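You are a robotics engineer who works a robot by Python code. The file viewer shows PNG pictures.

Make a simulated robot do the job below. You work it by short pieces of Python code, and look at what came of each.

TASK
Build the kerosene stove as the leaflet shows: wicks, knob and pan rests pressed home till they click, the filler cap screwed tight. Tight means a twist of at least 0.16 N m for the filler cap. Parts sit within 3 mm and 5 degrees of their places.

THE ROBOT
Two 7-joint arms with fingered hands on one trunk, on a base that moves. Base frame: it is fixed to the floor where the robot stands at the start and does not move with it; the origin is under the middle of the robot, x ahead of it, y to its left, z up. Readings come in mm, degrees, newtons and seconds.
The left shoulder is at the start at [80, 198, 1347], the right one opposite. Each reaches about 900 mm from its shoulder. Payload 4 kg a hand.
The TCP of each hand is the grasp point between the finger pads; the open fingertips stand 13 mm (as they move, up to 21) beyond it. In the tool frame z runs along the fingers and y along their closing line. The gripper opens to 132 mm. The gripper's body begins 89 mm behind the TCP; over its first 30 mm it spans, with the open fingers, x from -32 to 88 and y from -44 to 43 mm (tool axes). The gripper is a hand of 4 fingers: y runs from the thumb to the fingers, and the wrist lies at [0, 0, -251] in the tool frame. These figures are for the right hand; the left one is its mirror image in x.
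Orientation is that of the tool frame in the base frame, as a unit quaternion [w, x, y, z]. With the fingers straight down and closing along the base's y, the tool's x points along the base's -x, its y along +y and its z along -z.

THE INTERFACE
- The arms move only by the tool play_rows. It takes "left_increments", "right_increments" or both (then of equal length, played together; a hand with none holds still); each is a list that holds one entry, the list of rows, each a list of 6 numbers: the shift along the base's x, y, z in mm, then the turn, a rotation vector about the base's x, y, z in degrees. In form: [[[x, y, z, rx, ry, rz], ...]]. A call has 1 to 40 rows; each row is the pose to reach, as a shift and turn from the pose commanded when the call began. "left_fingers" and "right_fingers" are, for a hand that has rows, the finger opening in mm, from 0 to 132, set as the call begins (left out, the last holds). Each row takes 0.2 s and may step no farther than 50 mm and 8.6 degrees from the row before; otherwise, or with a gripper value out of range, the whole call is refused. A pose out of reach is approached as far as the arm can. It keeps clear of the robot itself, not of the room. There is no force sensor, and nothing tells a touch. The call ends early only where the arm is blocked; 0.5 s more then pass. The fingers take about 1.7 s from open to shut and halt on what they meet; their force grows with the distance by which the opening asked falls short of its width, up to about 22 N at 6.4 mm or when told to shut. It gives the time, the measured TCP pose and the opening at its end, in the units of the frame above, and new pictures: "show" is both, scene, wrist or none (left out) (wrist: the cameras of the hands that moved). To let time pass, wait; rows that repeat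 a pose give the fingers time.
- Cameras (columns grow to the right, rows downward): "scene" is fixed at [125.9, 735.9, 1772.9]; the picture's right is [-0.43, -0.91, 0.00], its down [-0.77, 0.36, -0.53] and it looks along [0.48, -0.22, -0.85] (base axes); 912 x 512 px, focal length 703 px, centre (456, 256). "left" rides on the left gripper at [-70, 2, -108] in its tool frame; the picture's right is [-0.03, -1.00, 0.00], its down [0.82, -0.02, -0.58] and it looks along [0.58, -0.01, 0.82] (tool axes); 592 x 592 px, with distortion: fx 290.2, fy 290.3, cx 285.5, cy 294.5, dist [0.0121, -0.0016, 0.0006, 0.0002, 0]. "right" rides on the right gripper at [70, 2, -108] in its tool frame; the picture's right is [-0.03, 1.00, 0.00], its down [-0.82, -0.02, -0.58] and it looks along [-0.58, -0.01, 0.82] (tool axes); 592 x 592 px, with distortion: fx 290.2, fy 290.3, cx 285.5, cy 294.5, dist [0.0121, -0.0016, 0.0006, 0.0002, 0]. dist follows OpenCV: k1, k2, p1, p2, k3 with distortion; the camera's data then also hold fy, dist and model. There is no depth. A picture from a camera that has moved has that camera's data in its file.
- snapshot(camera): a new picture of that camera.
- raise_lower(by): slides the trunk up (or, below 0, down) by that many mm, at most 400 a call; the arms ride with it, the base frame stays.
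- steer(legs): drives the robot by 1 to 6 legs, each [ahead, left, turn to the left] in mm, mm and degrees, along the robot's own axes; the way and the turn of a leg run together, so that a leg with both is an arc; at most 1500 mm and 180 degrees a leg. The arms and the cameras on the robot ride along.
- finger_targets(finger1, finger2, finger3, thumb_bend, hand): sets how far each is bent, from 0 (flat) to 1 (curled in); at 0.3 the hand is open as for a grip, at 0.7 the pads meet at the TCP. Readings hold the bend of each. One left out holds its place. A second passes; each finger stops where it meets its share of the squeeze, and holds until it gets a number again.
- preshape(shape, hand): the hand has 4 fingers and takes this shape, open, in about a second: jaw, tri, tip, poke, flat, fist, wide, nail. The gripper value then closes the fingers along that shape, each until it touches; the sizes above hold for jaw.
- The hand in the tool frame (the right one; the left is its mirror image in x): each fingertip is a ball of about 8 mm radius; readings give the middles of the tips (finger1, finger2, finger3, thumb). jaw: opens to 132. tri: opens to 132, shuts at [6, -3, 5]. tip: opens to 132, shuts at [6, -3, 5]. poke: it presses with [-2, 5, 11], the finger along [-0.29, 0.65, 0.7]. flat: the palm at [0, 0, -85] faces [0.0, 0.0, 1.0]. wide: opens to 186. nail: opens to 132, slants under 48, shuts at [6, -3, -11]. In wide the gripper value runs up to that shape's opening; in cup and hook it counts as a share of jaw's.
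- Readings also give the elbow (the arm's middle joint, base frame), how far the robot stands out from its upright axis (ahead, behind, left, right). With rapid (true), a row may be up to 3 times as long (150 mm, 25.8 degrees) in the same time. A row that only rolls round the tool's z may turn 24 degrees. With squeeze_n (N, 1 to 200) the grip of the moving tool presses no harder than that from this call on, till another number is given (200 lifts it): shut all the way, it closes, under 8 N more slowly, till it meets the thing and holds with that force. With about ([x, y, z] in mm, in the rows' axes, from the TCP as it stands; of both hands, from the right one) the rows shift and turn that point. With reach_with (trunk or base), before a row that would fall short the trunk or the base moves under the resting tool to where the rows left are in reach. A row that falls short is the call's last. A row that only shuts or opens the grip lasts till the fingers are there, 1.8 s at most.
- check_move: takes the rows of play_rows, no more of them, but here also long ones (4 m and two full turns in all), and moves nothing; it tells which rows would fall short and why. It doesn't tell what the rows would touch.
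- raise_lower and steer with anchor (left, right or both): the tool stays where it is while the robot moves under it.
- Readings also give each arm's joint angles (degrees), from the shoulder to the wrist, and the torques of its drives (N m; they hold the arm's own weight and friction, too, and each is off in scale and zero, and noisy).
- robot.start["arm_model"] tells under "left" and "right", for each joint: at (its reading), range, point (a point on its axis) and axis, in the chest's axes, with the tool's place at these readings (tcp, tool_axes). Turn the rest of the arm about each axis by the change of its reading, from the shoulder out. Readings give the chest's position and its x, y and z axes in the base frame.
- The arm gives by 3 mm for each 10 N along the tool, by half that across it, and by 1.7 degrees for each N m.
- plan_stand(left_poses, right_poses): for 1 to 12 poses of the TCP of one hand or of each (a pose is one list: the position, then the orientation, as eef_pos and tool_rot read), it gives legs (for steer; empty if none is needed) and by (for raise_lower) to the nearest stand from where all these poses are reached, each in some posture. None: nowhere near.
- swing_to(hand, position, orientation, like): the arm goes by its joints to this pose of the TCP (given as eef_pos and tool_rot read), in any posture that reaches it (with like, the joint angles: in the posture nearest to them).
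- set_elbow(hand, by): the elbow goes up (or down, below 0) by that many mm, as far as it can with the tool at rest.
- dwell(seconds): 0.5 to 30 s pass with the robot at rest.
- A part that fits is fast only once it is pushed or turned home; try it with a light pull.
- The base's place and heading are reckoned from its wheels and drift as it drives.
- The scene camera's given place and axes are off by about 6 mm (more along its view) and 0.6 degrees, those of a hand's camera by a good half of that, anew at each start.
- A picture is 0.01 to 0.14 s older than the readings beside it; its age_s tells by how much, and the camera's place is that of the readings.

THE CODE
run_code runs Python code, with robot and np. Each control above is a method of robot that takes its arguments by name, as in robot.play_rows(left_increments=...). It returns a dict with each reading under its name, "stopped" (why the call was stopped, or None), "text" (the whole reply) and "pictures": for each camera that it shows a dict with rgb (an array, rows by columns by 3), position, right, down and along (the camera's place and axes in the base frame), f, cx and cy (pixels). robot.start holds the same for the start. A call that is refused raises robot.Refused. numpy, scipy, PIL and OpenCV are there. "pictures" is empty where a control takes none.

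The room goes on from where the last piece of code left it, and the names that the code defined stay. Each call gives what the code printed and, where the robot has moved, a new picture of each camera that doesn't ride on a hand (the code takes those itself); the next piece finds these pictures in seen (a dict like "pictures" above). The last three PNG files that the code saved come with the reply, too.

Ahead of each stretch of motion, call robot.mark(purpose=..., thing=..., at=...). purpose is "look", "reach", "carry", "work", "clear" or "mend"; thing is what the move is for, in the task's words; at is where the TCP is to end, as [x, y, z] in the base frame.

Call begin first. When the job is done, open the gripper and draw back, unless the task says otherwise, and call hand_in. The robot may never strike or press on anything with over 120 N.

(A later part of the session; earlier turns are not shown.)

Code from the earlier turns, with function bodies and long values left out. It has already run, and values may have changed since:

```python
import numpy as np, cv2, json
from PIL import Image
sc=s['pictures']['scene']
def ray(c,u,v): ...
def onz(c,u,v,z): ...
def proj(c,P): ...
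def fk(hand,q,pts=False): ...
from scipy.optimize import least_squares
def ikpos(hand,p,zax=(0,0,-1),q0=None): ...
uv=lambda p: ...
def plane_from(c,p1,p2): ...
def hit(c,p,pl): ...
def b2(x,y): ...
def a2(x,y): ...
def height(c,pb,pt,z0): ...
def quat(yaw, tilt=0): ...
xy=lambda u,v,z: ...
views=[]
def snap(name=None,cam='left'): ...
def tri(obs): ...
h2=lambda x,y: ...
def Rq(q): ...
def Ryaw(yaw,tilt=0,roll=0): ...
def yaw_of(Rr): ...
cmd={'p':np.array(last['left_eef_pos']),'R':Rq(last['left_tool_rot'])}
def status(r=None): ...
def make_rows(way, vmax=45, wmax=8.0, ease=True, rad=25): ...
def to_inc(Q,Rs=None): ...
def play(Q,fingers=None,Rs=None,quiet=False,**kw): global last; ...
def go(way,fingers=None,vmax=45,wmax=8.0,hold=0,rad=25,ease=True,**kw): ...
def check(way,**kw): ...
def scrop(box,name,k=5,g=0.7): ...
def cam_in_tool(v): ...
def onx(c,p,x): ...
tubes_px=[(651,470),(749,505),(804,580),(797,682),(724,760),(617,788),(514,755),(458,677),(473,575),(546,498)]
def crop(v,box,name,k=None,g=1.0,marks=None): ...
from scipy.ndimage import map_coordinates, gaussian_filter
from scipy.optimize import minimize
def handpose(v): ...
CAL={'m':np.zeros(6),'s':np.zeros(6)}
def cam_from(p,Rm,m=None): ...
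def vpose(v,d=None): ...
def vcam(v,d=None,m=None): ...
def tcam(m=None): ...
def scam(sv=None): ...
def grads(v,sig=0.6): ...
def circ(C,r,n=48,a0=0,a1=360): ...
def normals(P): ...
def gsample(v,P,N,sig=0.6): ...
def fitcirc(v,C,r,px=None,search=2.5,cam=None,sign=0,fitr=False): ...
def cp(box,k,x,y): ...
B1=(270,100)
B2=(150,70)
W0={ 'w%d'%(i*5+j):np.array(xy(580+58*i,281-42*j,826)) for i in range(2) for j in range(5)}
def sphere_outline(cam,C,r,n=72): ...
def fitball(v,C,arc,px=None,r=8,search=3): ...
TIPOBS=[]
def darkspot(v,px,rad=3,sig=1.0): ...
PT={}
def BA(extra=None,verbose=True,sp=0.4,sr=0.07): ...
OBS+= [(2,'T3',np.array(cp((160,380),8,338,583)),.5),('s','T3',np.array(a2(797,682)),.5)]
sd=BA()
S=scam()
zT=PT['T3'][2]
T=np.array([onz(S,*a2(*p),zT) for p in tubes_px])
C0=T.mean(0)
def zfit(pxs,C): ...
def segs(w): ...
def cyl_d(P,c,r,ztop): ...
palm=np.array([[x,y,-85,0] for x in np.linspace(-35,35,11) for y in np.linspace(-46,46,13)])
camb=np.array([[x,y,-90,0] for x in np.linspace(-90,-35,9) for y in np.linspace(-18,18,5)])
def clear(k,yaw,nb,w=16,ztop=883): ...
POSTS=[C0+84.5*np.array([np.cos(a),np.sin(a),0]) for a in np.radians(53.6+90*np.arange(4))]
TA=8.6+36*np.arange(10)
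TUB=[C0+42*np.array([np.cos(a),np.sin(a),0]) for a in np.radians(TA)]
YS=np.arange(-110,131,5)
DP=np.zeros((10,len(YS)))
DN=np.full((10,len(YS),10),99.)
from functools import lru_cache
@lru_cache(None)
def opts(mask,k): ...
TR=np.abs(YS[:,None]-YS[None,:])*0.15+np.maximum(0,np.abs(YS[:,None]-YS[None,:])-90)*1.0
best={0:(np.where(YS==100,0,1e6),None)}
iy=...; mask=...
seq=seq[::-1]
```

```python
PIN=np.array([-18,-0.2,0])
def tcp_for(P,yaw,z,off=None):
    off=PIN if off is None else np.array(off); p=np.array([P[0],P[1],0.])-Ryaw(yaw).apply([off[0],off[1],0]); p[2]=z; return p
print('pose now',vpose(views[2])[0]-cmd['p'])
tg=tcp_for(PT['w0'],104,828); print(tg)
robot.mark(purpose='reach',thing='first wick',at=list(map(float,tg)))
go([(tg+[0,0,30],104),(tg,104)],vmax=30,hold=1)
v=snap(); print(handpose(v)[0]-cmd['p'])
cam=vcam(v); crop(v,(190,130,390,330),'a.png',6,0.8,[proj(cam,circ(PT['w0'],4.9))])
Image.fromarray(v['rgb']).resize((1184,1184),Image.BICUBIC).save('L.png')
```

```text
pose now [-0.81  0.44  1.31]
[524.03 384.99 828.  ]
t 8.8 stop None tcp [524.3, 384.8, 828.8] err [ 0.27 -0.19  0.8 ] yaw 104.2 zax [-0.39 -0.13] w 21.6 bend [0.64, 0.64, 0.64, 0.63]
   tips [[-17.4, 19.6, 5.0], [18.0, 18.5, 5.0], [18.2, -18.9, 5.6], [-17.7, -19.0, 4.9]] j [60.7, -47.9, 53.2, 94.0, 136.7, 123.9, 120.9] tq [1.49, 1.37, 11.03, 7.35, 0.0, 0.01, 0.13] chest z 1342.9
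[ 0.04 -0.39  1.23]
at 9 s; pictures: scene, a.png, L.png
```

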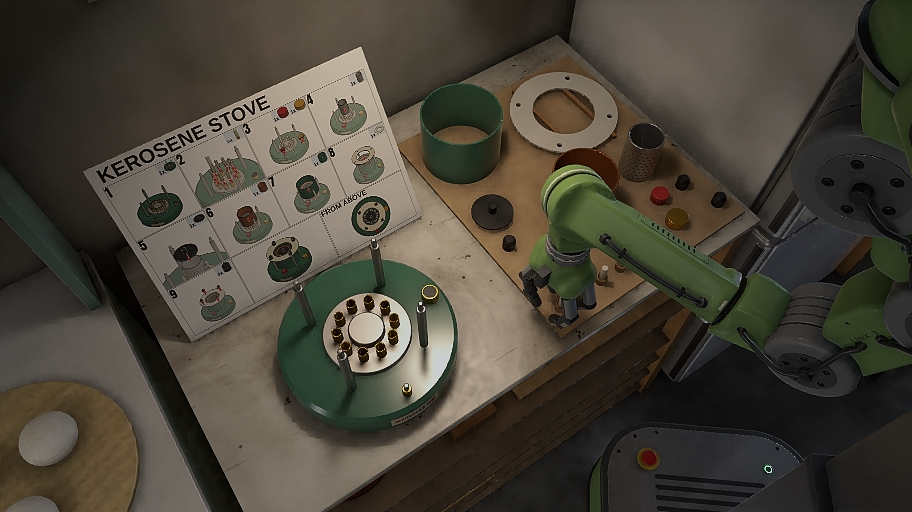

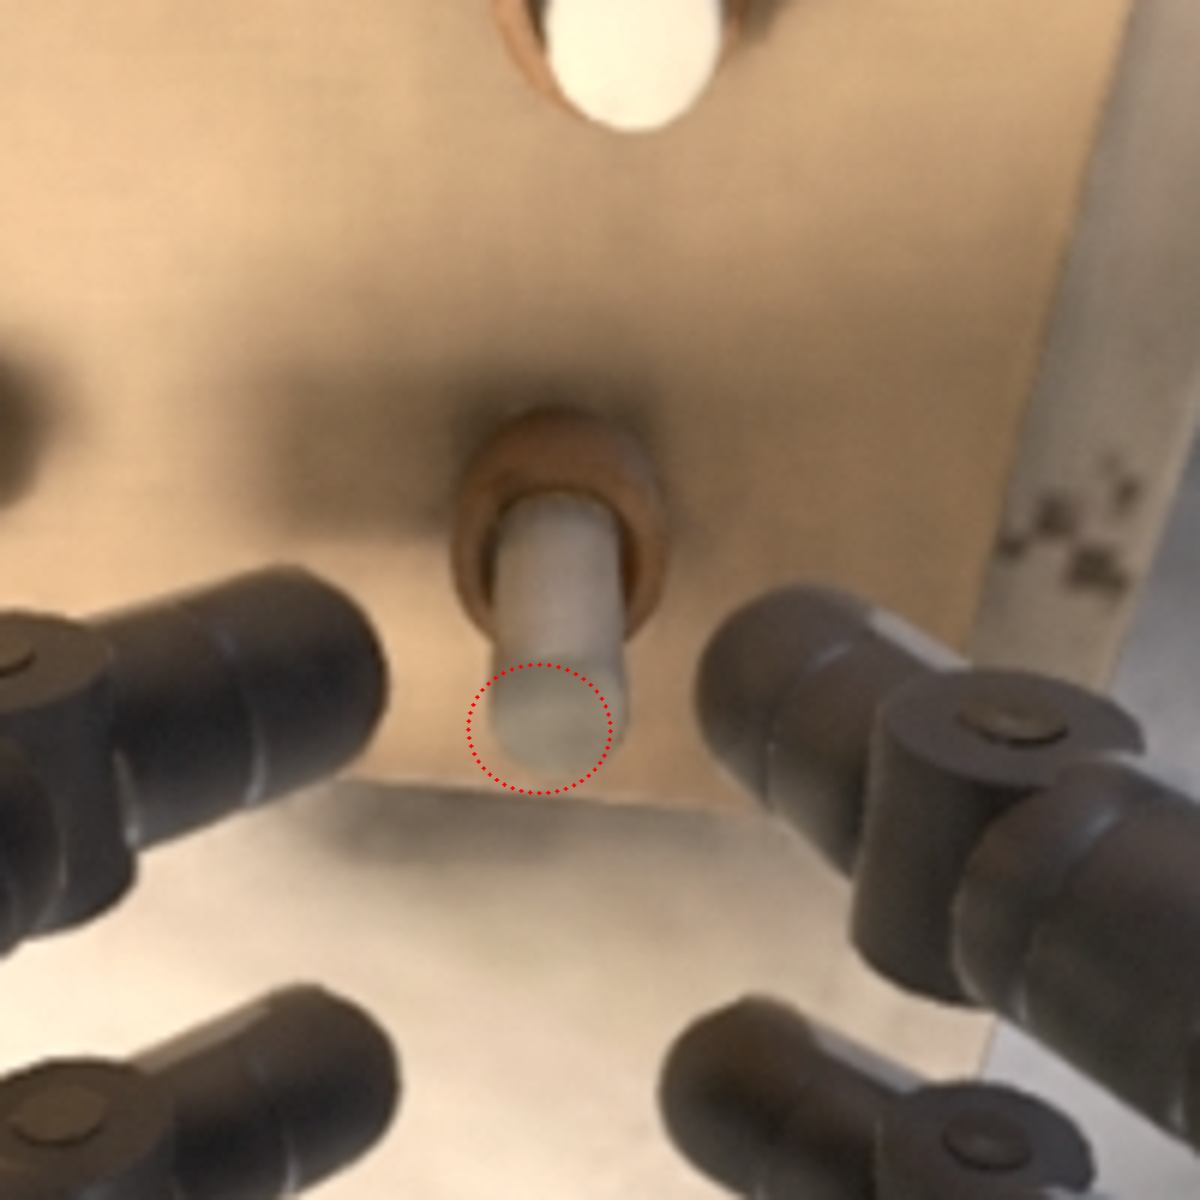

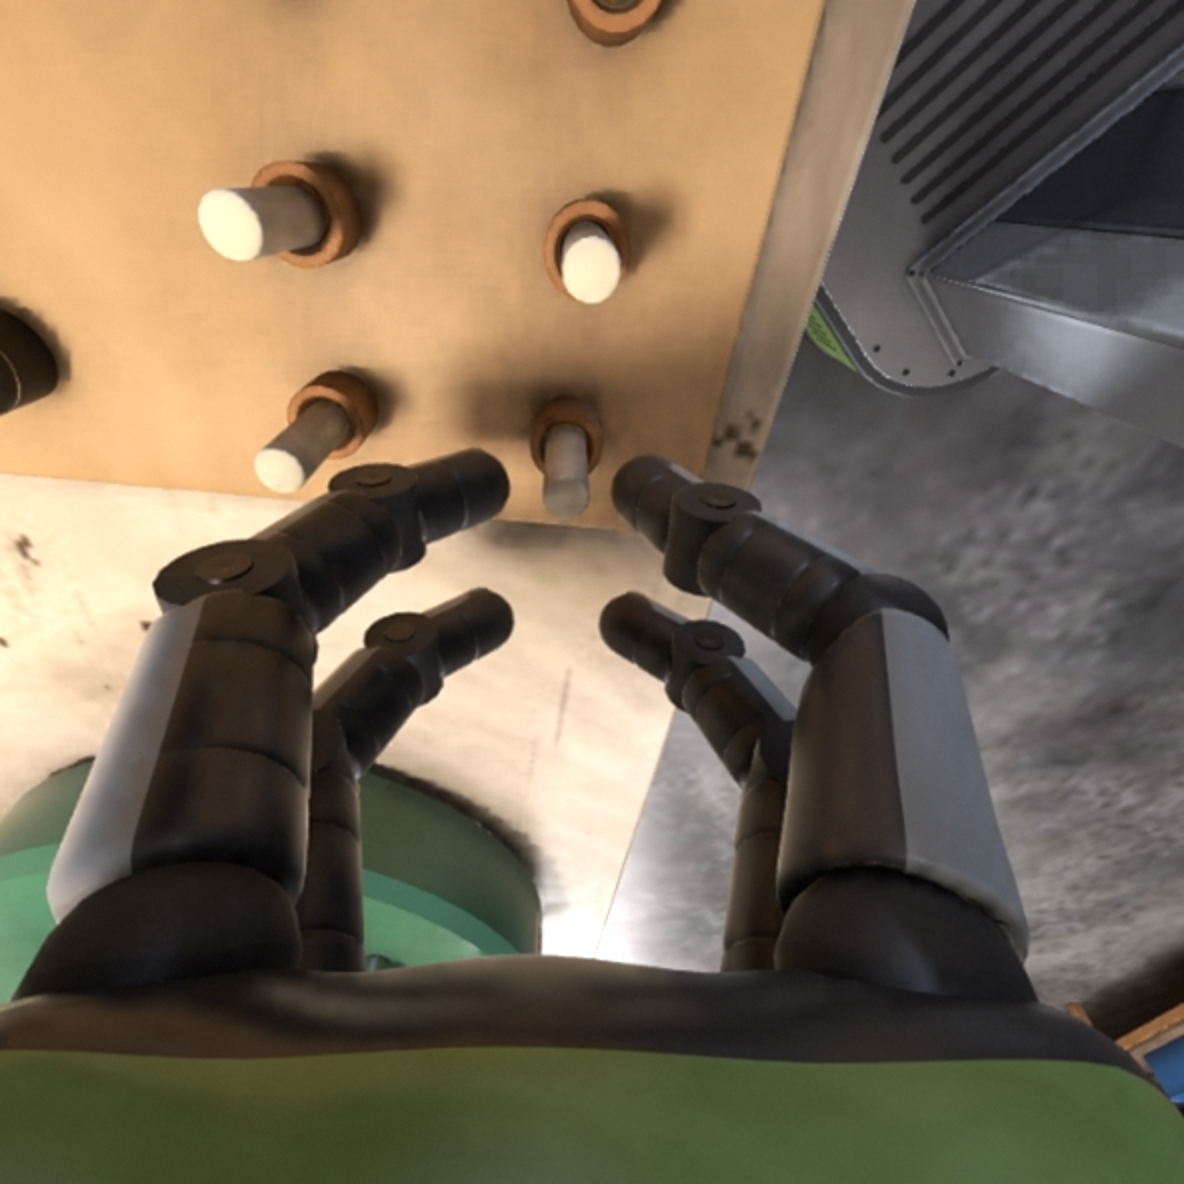

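```python
v=views[-1]; vid=v['id']; mk=[]
for k,px in {'w0':cp((190,130),6,558,716),'w1':h2(591,267),'w5':h2(280,471),'w6':h2(231,225)}.items():
    c,rr,P,scv=fitcirc(v,PT[k],4.8,px,1.5,fitr=(k!='w0')); print(k,c,rr,scv); OBS.append((vid,k,c,0.3 if scv>15 else .6)); mk.append(P)
OBS+=[(vid,'t1',darkspot(v,cp((190,130),6,1095,568)),.6),(vid,'t2',darkspot(v,h2(23,546)),.8)]
sd=BA()
for n in ('w0','w1','w5','w6','t1','corner'): print(n,PT[n],sd[n])
def intool(v,P): p,Rm=vpose(v); return Rm.inv().apply(np.array(P)-p)
print('wick in tool',intool(v,PT['w0']), vpose(v)[0]-cmd['p'])
crop(v,(80,70,380,280),'a.png',4,0.8,mk)
```

```text
w0 [282.41 249.04] 4.8 5.2735881981624395
w1 [295.15 134.88] 4.84244949674707 18.960026160692053
w5 [138.98 235.03] 4.663506940932344 13.422788664869563
w6 [114.9  112.76] 4.780718525830594 14.65824918163923
cost 17.5 mount [-1.95 -3.16 -0.5  -0.08 -0.24 -0.28] +- [0.41 0.43 0.38 0.13 0.16 0.15] scene [ 7.95 -0.37 -5.04  0.05 -0.12 -0.43]
1 rms 0.24 [-0.04  0.15  0.27  0.04  0.01  0.02] []
2 rms 0.19 [-0.27 -0.56 -0.44 -0.05  0.03 -0.06] []
3 rms 0.20 [ 0.3   0.34  0.14  0.01 -0.    0.04] []
s rms 0.17  []
tips [-0.34 -0.25 -0.44 -0.77  1.13 -0.7  -0.79 -0.38  0.72  0.75  0.9   0.37  0.54  0.21 -0.91  0.72]
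w0 [527.61 367.13 827.91] [0.42 0.47 0.83]
w1 [534.67 325.68 827.92] [0.41 0.4  0.83]
w5 [584.68 377.07 827.91] [0.4  0.47 0.83]
w6 [591.75 335.71 827.92] [0.44 0.41 0.83]
t1 [475.82 361.87 777.85] [0.63 0.54 1.09]
corner [483.36 389.01 784.75] [0.66 0.69 1.54]
wick in tool [-18.07  -1.23   1.48] [ 0.34 -0.05  1.38]
at 9 s; pictures: a.png
```

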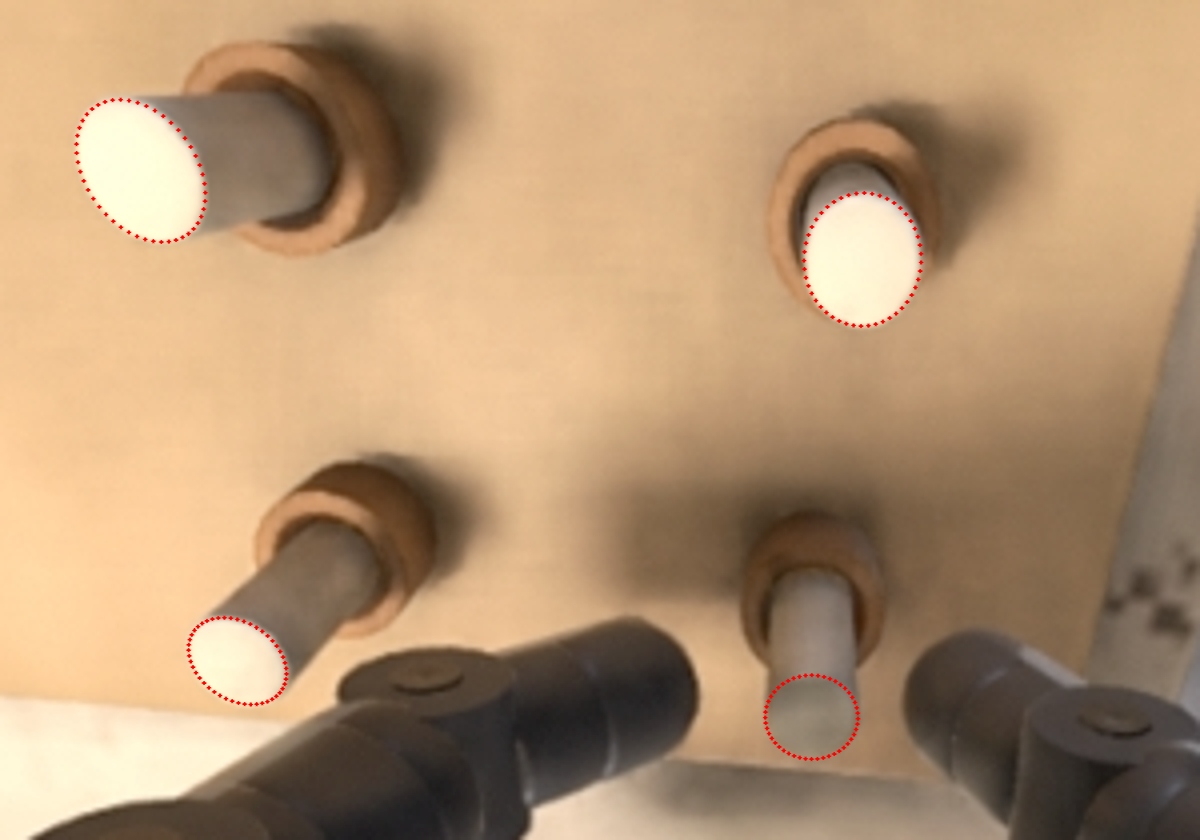

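```python
d=Ryaw(104).apply([0,-1.1,3.3]); go([(cmd['p']+d,104)],quiet=True)
play(np.array([np.r_[cmd['p'],104]]),fingers=0)
v=snap(); crop(v,(190,130,390,330),'a.png',6,0.8)
print(handpose(v)[0]-cmd['p'])
```

```text
t 10.5 stop None tcp [522.7, 384.8, 824.8] err [-0.26  0.07  0.1 ] yaw 104.2 zax [-0.32 -0.04] w 2.3 bend [0.69, 0.71, 0.71, 0.69]
   tips [[-18.3, 11.9, 5.0], [17.6, 5.4, 3.8], [17.8, -5.1, 3.9], [-18.0, -8.6, 4.7]] j [61.0, -47.8, 52.5, 94.1, 137.3, 123.0, 121.2] tq [1.35, 2.0, 11.24, 6.49, -0.08, 0.09, 0.11] chest z 1342.9
[ 0.16 -0.49  0.88]
at 11 s; pictures: scene, a.png
```

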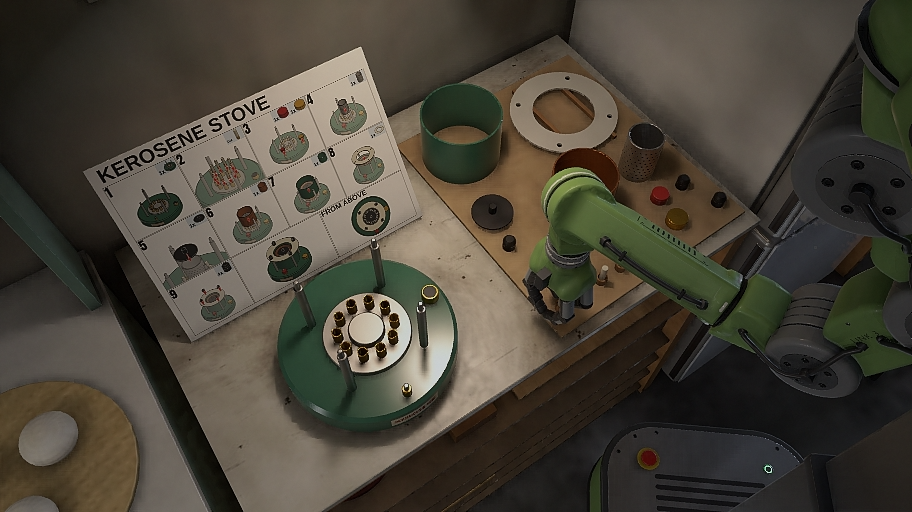

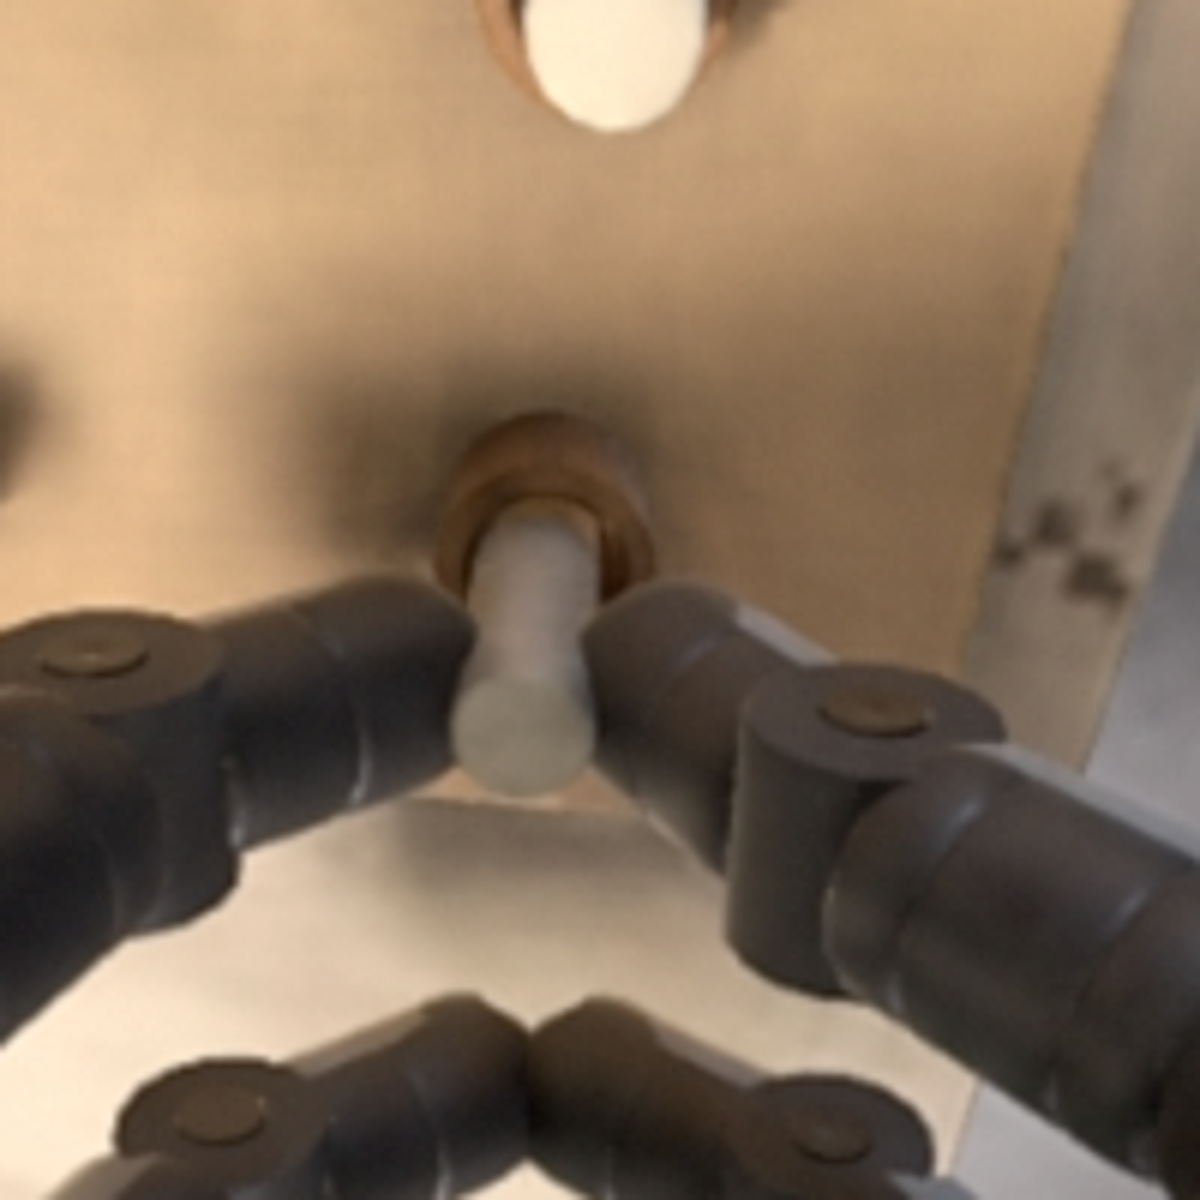

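```python
tg=tcp_for(TUB[8],110,925)
robot.mark(purpose='carry',thing='first wick to its tube',at=[float(tg[0]),float(tg[1]),877.])
p0=cmd['p'].copy()
go([(p0+[0,0,22],104)],vmax=12,ease=False,quiet=True)
go([(p0+[0,0,60],104),([555,475,945],107)],hold=1)
v=snap('L.png'); crop(v,(170,160,400,500),'a.png',4,0.8)
```

```text
t 12.8 stop None tcp [556.5, 475.2, 945.4] err [1.5 0.2 0.4] yaw 106.9 zax [ 0.02 -0.16] w 2.5 bend [0.69, 0.72, 0.72, 0.69]
   tips [[-17.0, 9.4, 4.8], [17.6, 5.4, 3.8], [17.8, -5.1, 3.9], [-18.0, -8.6, 4.7]] j [72.6, -42.7, 79.7, 75.7, 119.7, 148.5, 94.5] tq [0.5, 5.39, 14.79, 6.61, -0.02, -0.01, 0.11] chest z 1348.0
at 13 s; pictures: scene, L.png, a.png
```

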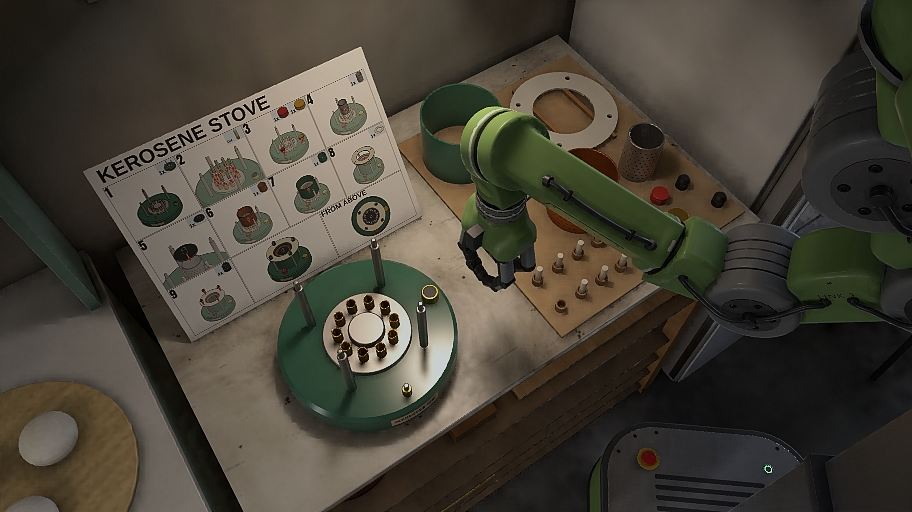

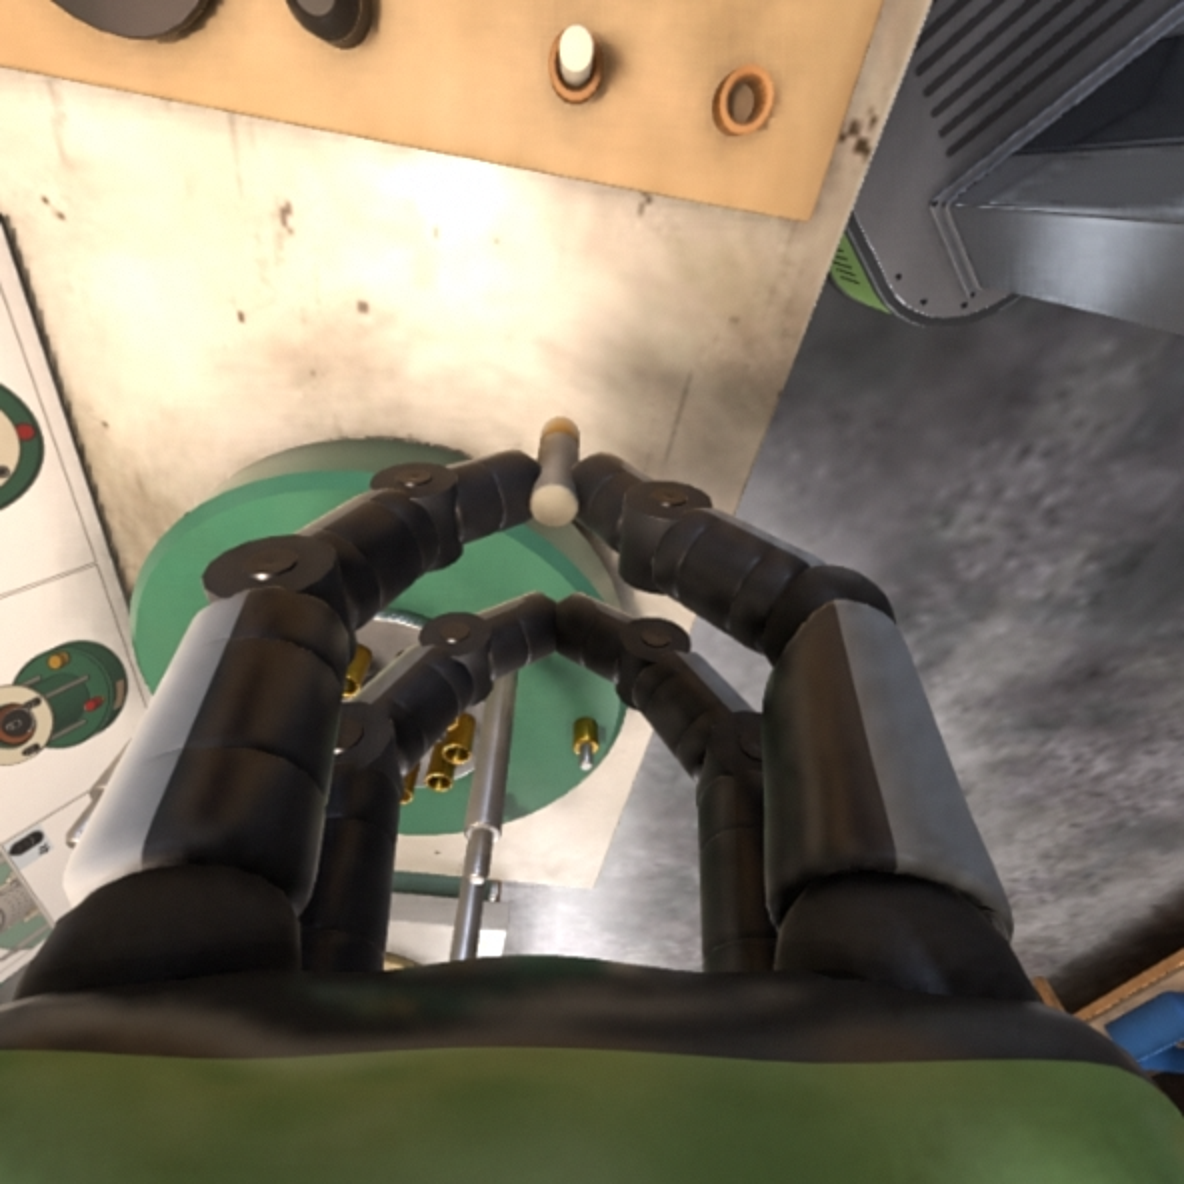

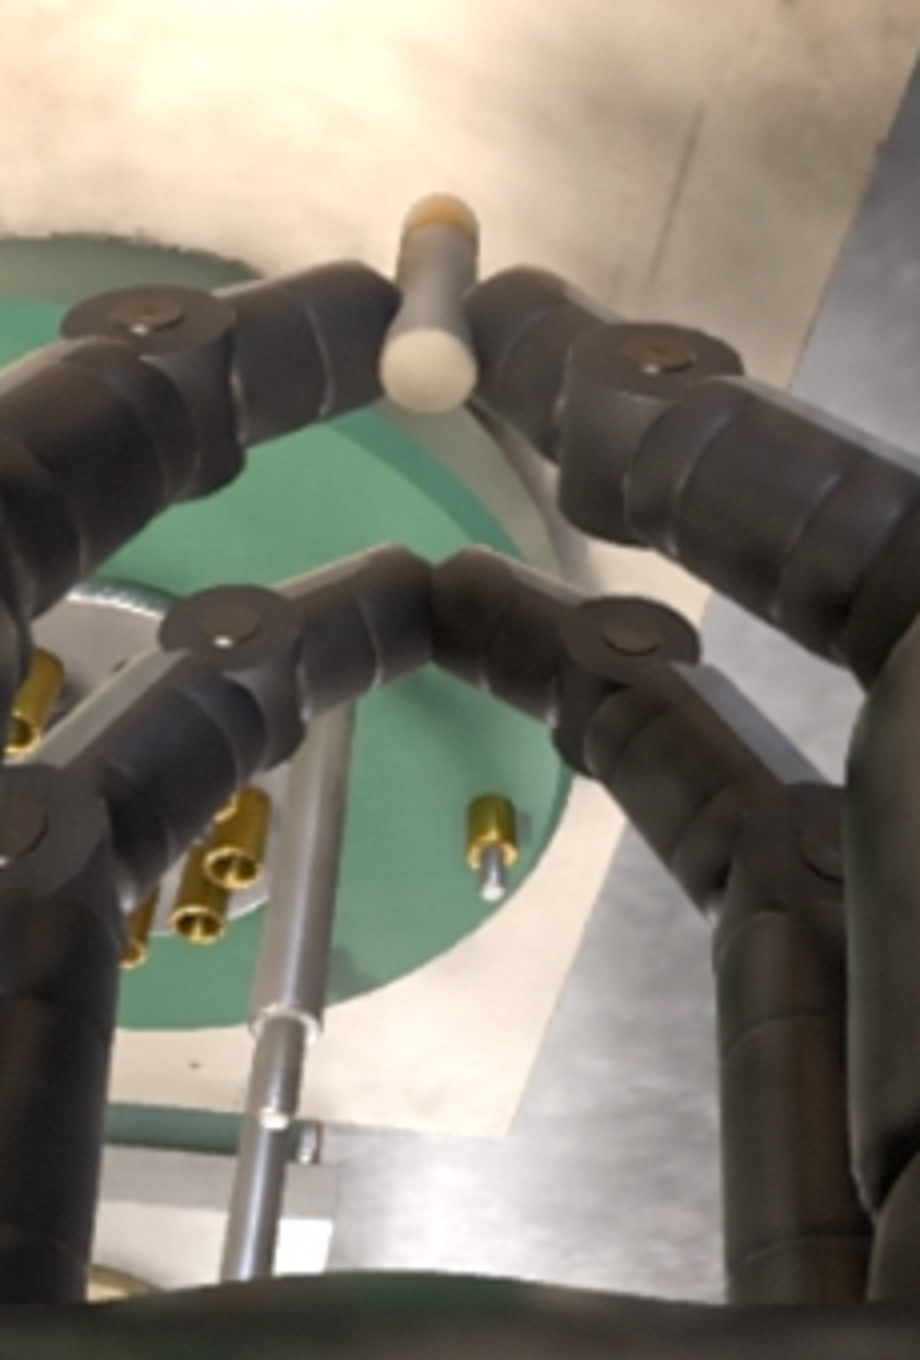

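```python
v=views[-1]; vid=v['id']
OBS=[(o[0],'U6' if o[1]=='T3' else o[1],o[2],o[3]) for o in OBS if not (o[0]=='s' and o[1]=='T3')]; PT['U6']=PT.pop('T3')
S=scam(); mk=[]
for i,px in enumerate(tubes_px):
    k=9-i; OBS.append(('s','U%d'%k,np.array(a2(*px)),.5)); PT['U%d'%k]=onz(S,*a2(*px),859)
for k,px in zip((3,2,1,0),[(681,120),(962,494),(482,790),(217,378)]):
    OBS.append(('s','P%d'%k,np.array(a2(*px)),.6)); PT['P%d'%k]=onz(S,*a2(*px),953)
for n in ('t1','t2','t3','t4','t5'):
    px=proj(vcam(v),PT[n])[0]; q=darkspot(v,px,3.5); print(n,q-px); OBS.append((vid,n,q,.7 if n in('t1','t2') else .3)); mk.append(q)
c,rr,P,scv=fitcirc(v,PT['w5'],4.75); OBS.append((vid,'w5',c,.3)); mk.append(P)
OBS.append((vid,'corner',np.array(h2(809,220)),.6))
Bx=(170,160)
OBS+=[(vid,'spindle',np.array(cp(Bx,4,492,890)),.5),(vid,'P2',np.array(cp(Bx,4,276,1118)),.6)]
print(proj(vcam(v),[PT['U%d'%k] for k in range(10)]),cp(Bx,4,234,866),cp(Bx,4,198,922))
for px in (cp(Bx,4,234,866),cp(Bx,4,198,922)):
    k=np.linalg.norm(proj(vcam(v),[PT['U%d'%k] for k in range(10)])-px,axis=1).argmin(); print(k); OBS.append((vid,'U%d'%k,np.array(px),.4))
def stovefit(P):
    Z=np.array([P['U%d'%k][0]+1j*P['U%d'%k][1] for k in range(10)]); e=np.exp(1j*np.radians(36*np.arange(10))); c=Z.mean(); a=((Z-c)/e).mean()
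    return c,a,np.mean([P['U%d'%k][2] for k in range(10)]),Z-c-a*e
def extra(P):
    c,a,z,r1=stovefit(P); Z=np.array([P['P%d'%k][0]+1j*P['P%d'%k][1] for k in range(4)]); e=np.exp(1j*np.radians(45+90*np.arange(4)))*a/abs(a)
    rp=((Z-c)/e).real.mean(); r2=Z-c-rp*e; zp=np.array([P['P%d'%k][2] for k in range(4)])
    return np.r_[r1.real,r1.imag,r2.real,r2.imag,[P['U%d'%k][2]-z for k in range(10)],zp-zp.mean()]/0.05
def stove():
    c,a,z,_=stovefit(PT); print('stove',np.round([c.real,c.imag,z],2),'r %.2f ang %.2f'%(abs(a),np.degrees(np.angle(a))),'posts',PT['P0'],'rp %.2f'%abs(PT['P0'][0]+1j*PT['P0'][1]-c)); return np.array([c.real,c.imag,z])
sd=BA(extra); C0=stove(); print(sd['U8'],PT['t3'],PT['w0'],PT['spindle'],PT['neck'])
```

```text
t1 [-0.52 -1.27]
t2 [-0.46 -1.87]
t3 [-0.95 -1.29]
t4 [-1.19 -1.13]
t5 [-1.23 -1.09]
[[143.89 368.95]
 [154.54 385.78]
 [176.4  397.44]
 [199.97 399.3 ]
 [219.99 392.39]
 [228.97 378.45]
 [222.81 361.14]
 [199.89 347.04]
 [172.61 344.02]
 [149.73 352.29]] (228.125, 376.125) (219.125, 390.125)
5
4
cost 29.2 mount [-2.13 -2.97 -0.42  0.03 -0.16 -0.24] +- [0.37 0.39 0.36 0.11 0.13 0.14] scene [11.19 -2.99 -4.98  0.18  0.   -0.49]
1 rms 0.23 [ 0.09  0.14  0.09  0.04 -0.01  0.01] []
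2 rms 0.25 [-0.08 -0.61 -0.66 -0.08  0.02 -0.11] []
3 rms 0.20 [ 0.31  0.33  0.18  0.01 -0.01  0.03] []
5 rms 0.25 [-0.35  0.05  0.27  0.04  0.06  0.02] []
s rms 0.27  []
tips [-0.45  0.06 -0.42 -0.53  1.07 -1.01 -0.9  -0.62  0.72  0.85  0.97  0.4   0.59  0.11 -0.91  0.69]
stove [596.67 658.7  858.2 ] r 42.05 ang 8.73 posts [646.89 727.13 953.93] rp 84.88
[0.7  0.96 0.9 ] [647.09 477.13 778.3 ] [527.66 366.99 828.14] [488.24 642.28 856.43] [613.6  550.63 843.23]
at 13 s; pictures: none, as the robot has not moved
```

```python
tg=tcp_for(PT['U8'],110,912)
go([(np.r_[tg[:2],950],110),(tg,110)],hold=1,vmax=40)
v=snap('L.png'); cam=vcam(v)
crop(v,(180,150,380,350),'a.png',6,0.7,[proj(cam,circ(PT['U%d'%k],6.5,24)) for k in range(10)])
print(handpose(v)[0]-cmd['p'])
```

```text
t 15.3 stop None tcp [609.9, 637.2, 911.9] err [ 0.29 -0.93 -0.1 ] yaw 110.0 zax [-0.2  -0.28] w 2.5 bend [0.69, 0.72, 0.72, 0.69]
   tips [[-17.0, 9.4, 4.8], [17.6, 5.4, 3.8], [17.8, -5.1, 3.9], [-18.0, -8.6, 4.7]] j [83.0, 1.6, 53.8, 50.5, 130.1, 134.5, 97.7] tq [0.88, 16.33, 16.95, 6.94, -0.1, 0.05, 0.13] chest z 1348.5
[ 0.08 -0.63 -0.15]
at 15 s; pictures: scene, L.png, a.png
```

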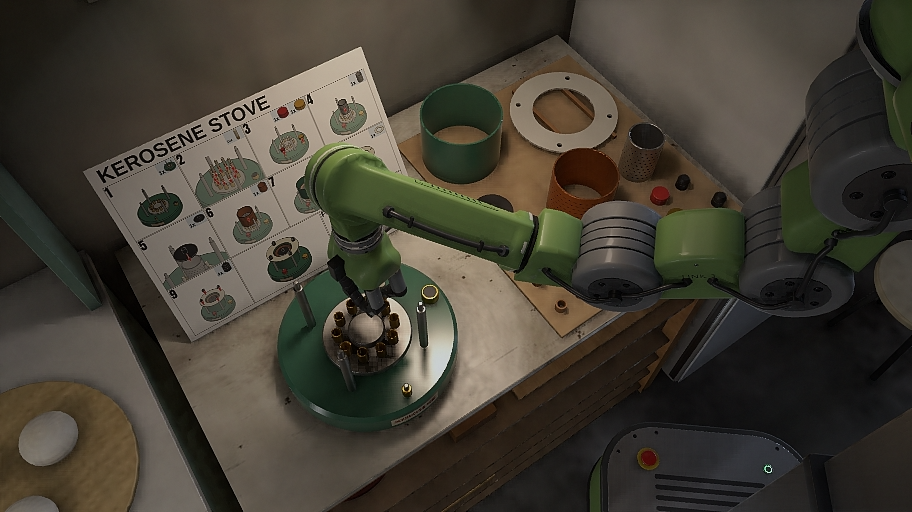

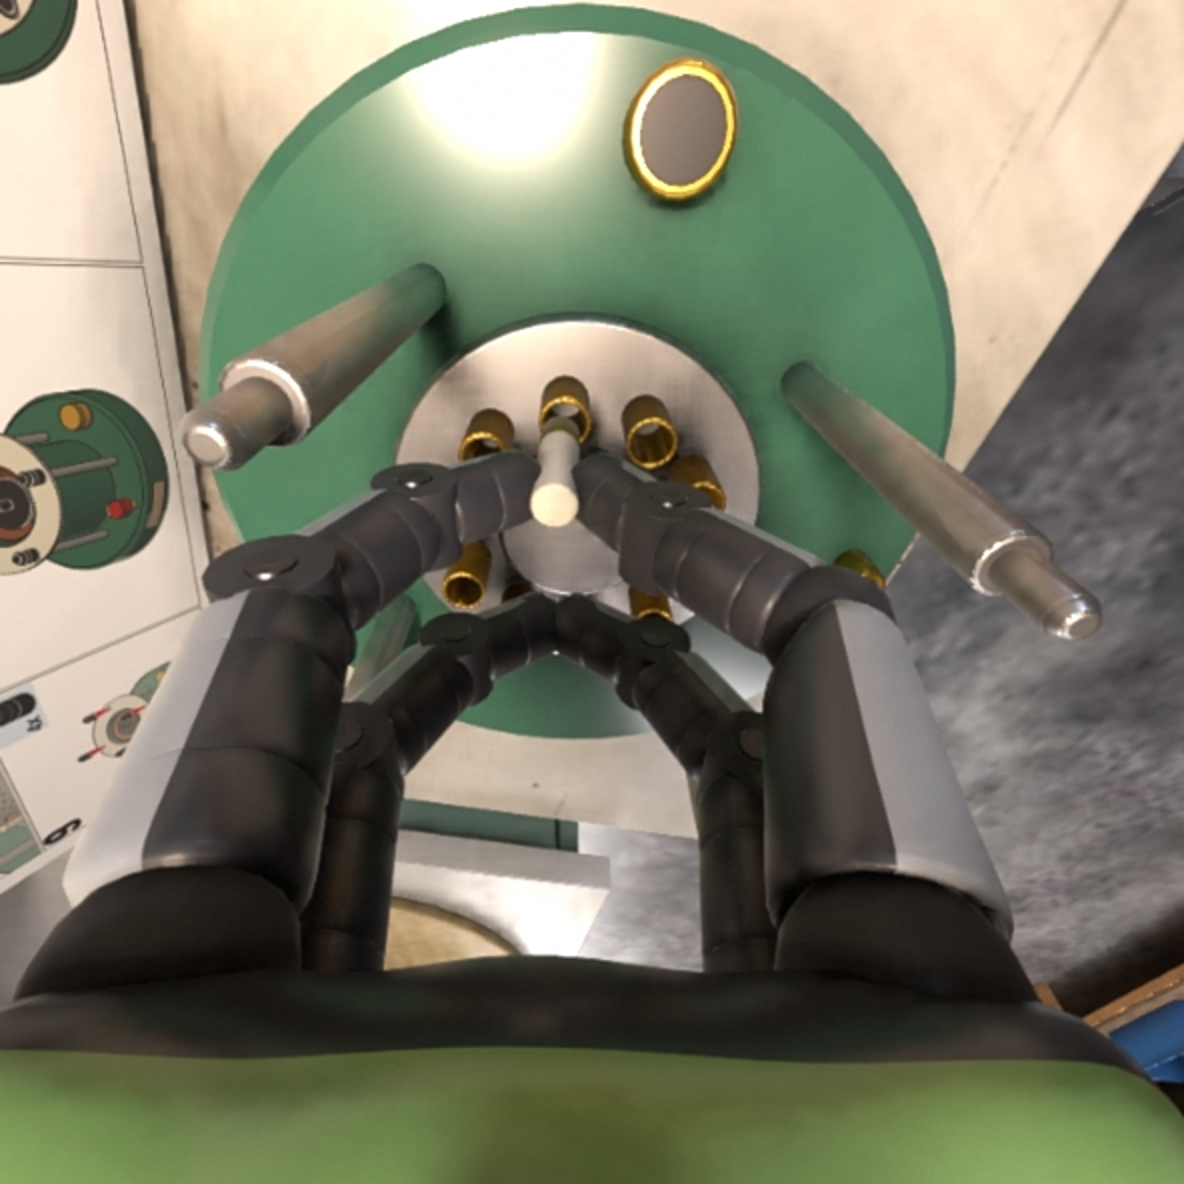

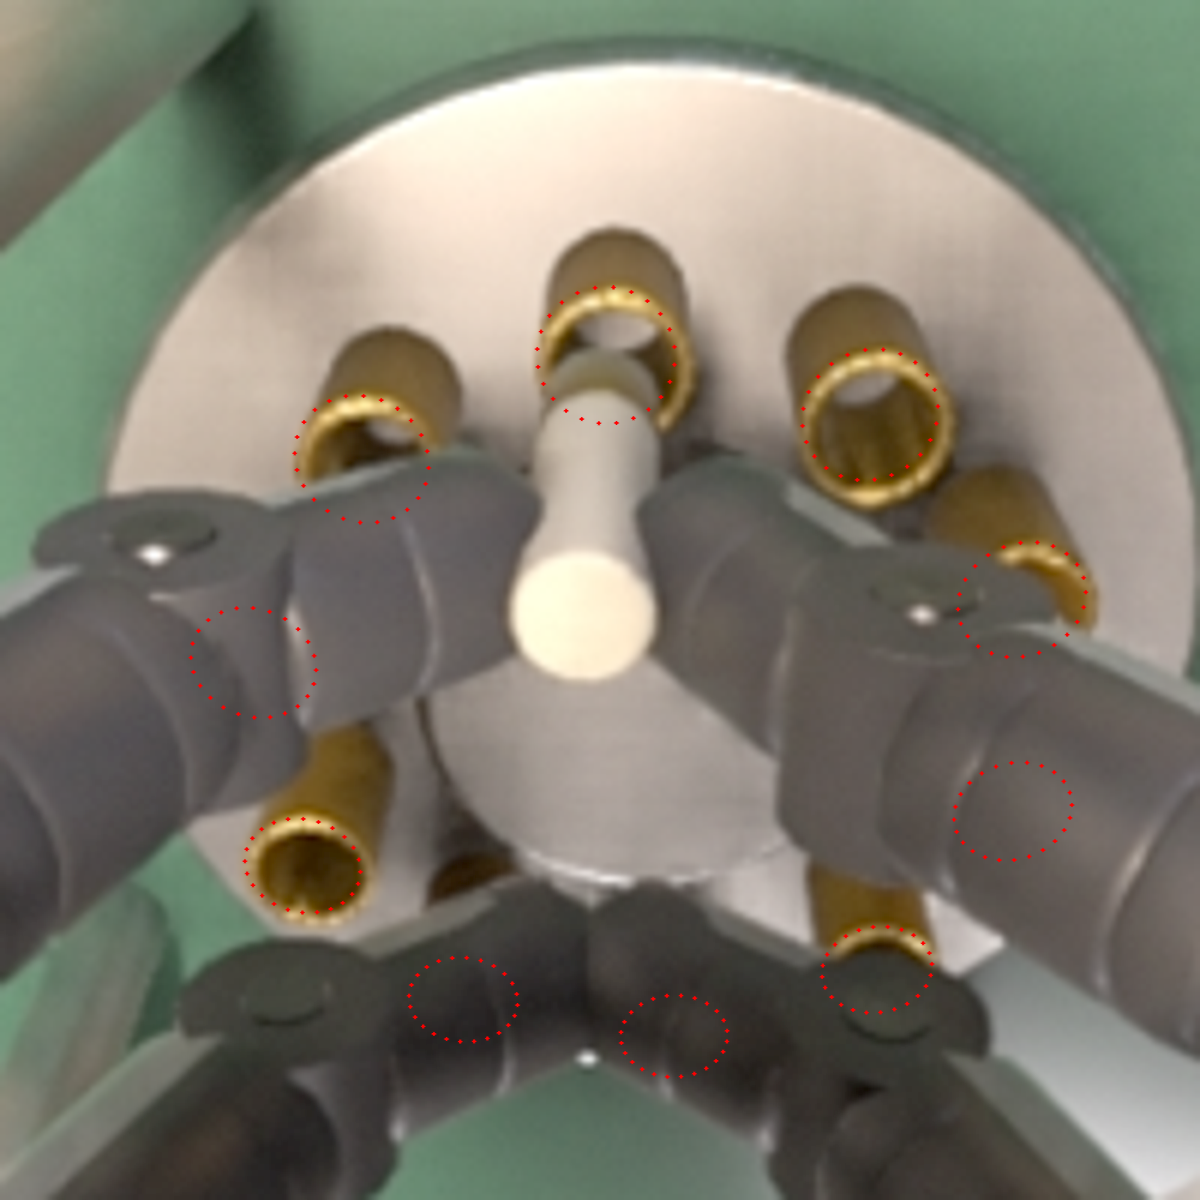

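```python
def chan(v,kind):
    key='ch'+kind
    if key not in v:
        a=v['rgb'].astype('f4'); v[key]=gaussian_filter({'y':(a[...,0]+a[...,1])/2-a[...,2]*0.7,'g':a.mean(2),'r':a[...,0]-a[...,2]}[kind],0.4)
    return v[key]
def samp(I,P): return map_coordinates(I,[P[...,1],P[...,0]],order=1,mode='nearest')
def fitridge(v,C,r,dr=1.5,search=3,kind='y',cam=None,fitr=False):
    cam=cam or vcam(v); I=chan(v,kind); c0=proj(cam,C)[0]; Ps=[proj(cam,circ(C,r+k*dr,60))-c0 for k in(-1,0,1)]
    def val(x):
        a,b,c=[samp(I,P*(x[2] if fitr else 1)+x[:2]) for P in Ps]; return np.clip(np.minimum(b-(a+c)/2,2*np.minimum(b-a,b-c)),0,None)
    sco=lambda x:-np.mean(val(x)**0.8)
    G=np.arange(-search,search+.01,0.5); b=min((sco([c0[0]+a,c0[1]+b,1]),a,b) for a in G for b in G); x0=np.r_[c0+b[1:],1]
    r_=minimize(sco,x0,method='Nelder-Mead',options=dict(initial_simplex=np.vstack([x0,x0+np.diag([.4,.4,.03])]),xatol=.01,fatol=1e-3)); x=r_.x
    vis=val(x)>12
    return x[:2],vis.mean(),(Ps[1]*(x[2] if fitr else 1)+x[:2])[vis],x[2]*r
v=views[-1]; vid=v['id']; mk=[]
for k in range(10):
    c,fr,P,rr=fitridge(v,PT['U%d'%k],6.7,fitr=k in(7,1,8)); print(k,c-proj(vcam(v),PT['U%d'%k])[0],round(fr,2),round(rr,2))
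    if fr>0.35: OBS.append((vid,'U%d'%k,c,.25 if fr>.6 else .5)); mk.append(P)
c,rr,P,scv=fitcirc(v,PT['neck'],9.5,h2(681,130),fitr=True,sign=1); print('neck',rr); OBS.append((vid,'neck',c,.3)); mk.append(P)
OBS+=[(vid,'P3',np.array(h2(206,441)),.5),(vid,'P2',np.array(h2(1080,625)),.5)]
sd=BA(extra); C0=stove()
crop(v,(80,20,570,340),'a.png',3,0.7,mk+[(proj(vcam(v),[PT['P3'],PT['P2']]),(0,0,255))])
print('tube in tool',intool(v,PT['U8']),vpose(v)[0]-cmd['p'])
crop(v,(250,190,310,275),'b.png',14,0.7)
crop(views[5],(250,190,310,275),'c.png',14,0.9)
```

```text
0 [-2.58 -3.52] 0.13 6.86
1 [1.46 1.04] 0.95 6.7
2 [-2.31  2.9 ] 0.0 6.77
3 [-2.64  2.02] 0.0 6.78
4 [0.21 1.19] 0.33 6.66
5 [ 0.53 -2.96] 0.0 6.83
6 [-0.29  2.07] 0.25 6.59
7 [0.87 2.28] 1.0 6.69
8 [1.21 2.29] 0.6 6.75
9 [1.68 1.9 ] 0.47 6.84
neck 10.350754831779247
cost 36.8 mount [-2.17 -3.16 -0.37 -0.12 -0.14 -0.36] +- [0.32 0.31 0.35 0.09 0.11 0.1 ] scene [ 8.92 -1.16 -5.87  0.07 -0.1  -0.41]
1 rms 0.26 [ 0.03  0.07  0.16  0.03 -0.02  0.02] []
2 rms 0.25 [-0.17 -0.55 -0.7  -0.08  0.02 -0.11] []
3 rms 0.19 [ 0.38  0.43  0.13  0.01 -0.    0.03] []
5 rms 0.24 [-0.61  0.12  0.31  0.04  0.09  0.01] []
6 rms 0.24 [ 0.27 -0.12 -0.04  0.01 -0.08  0.05] []
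s rms 0.30  []
tips [-0.35 -0.5  -0.49 -1.05  1.   -0.52 -0.76 -0.07  0.74  0.71  0.83  0.26  0.45  0.22 -0.88  0.83]
stove [596.09 659.48 858.09] r 41.88 ang 8.65 posts [646.47 727.95 953.66] rp 85.01
tube in tool [-15.9   -0.52  53.77] [ 0.36 -0.75 -0.2 ]
at 15 s; pictures: a.png, b.png, c.png
```

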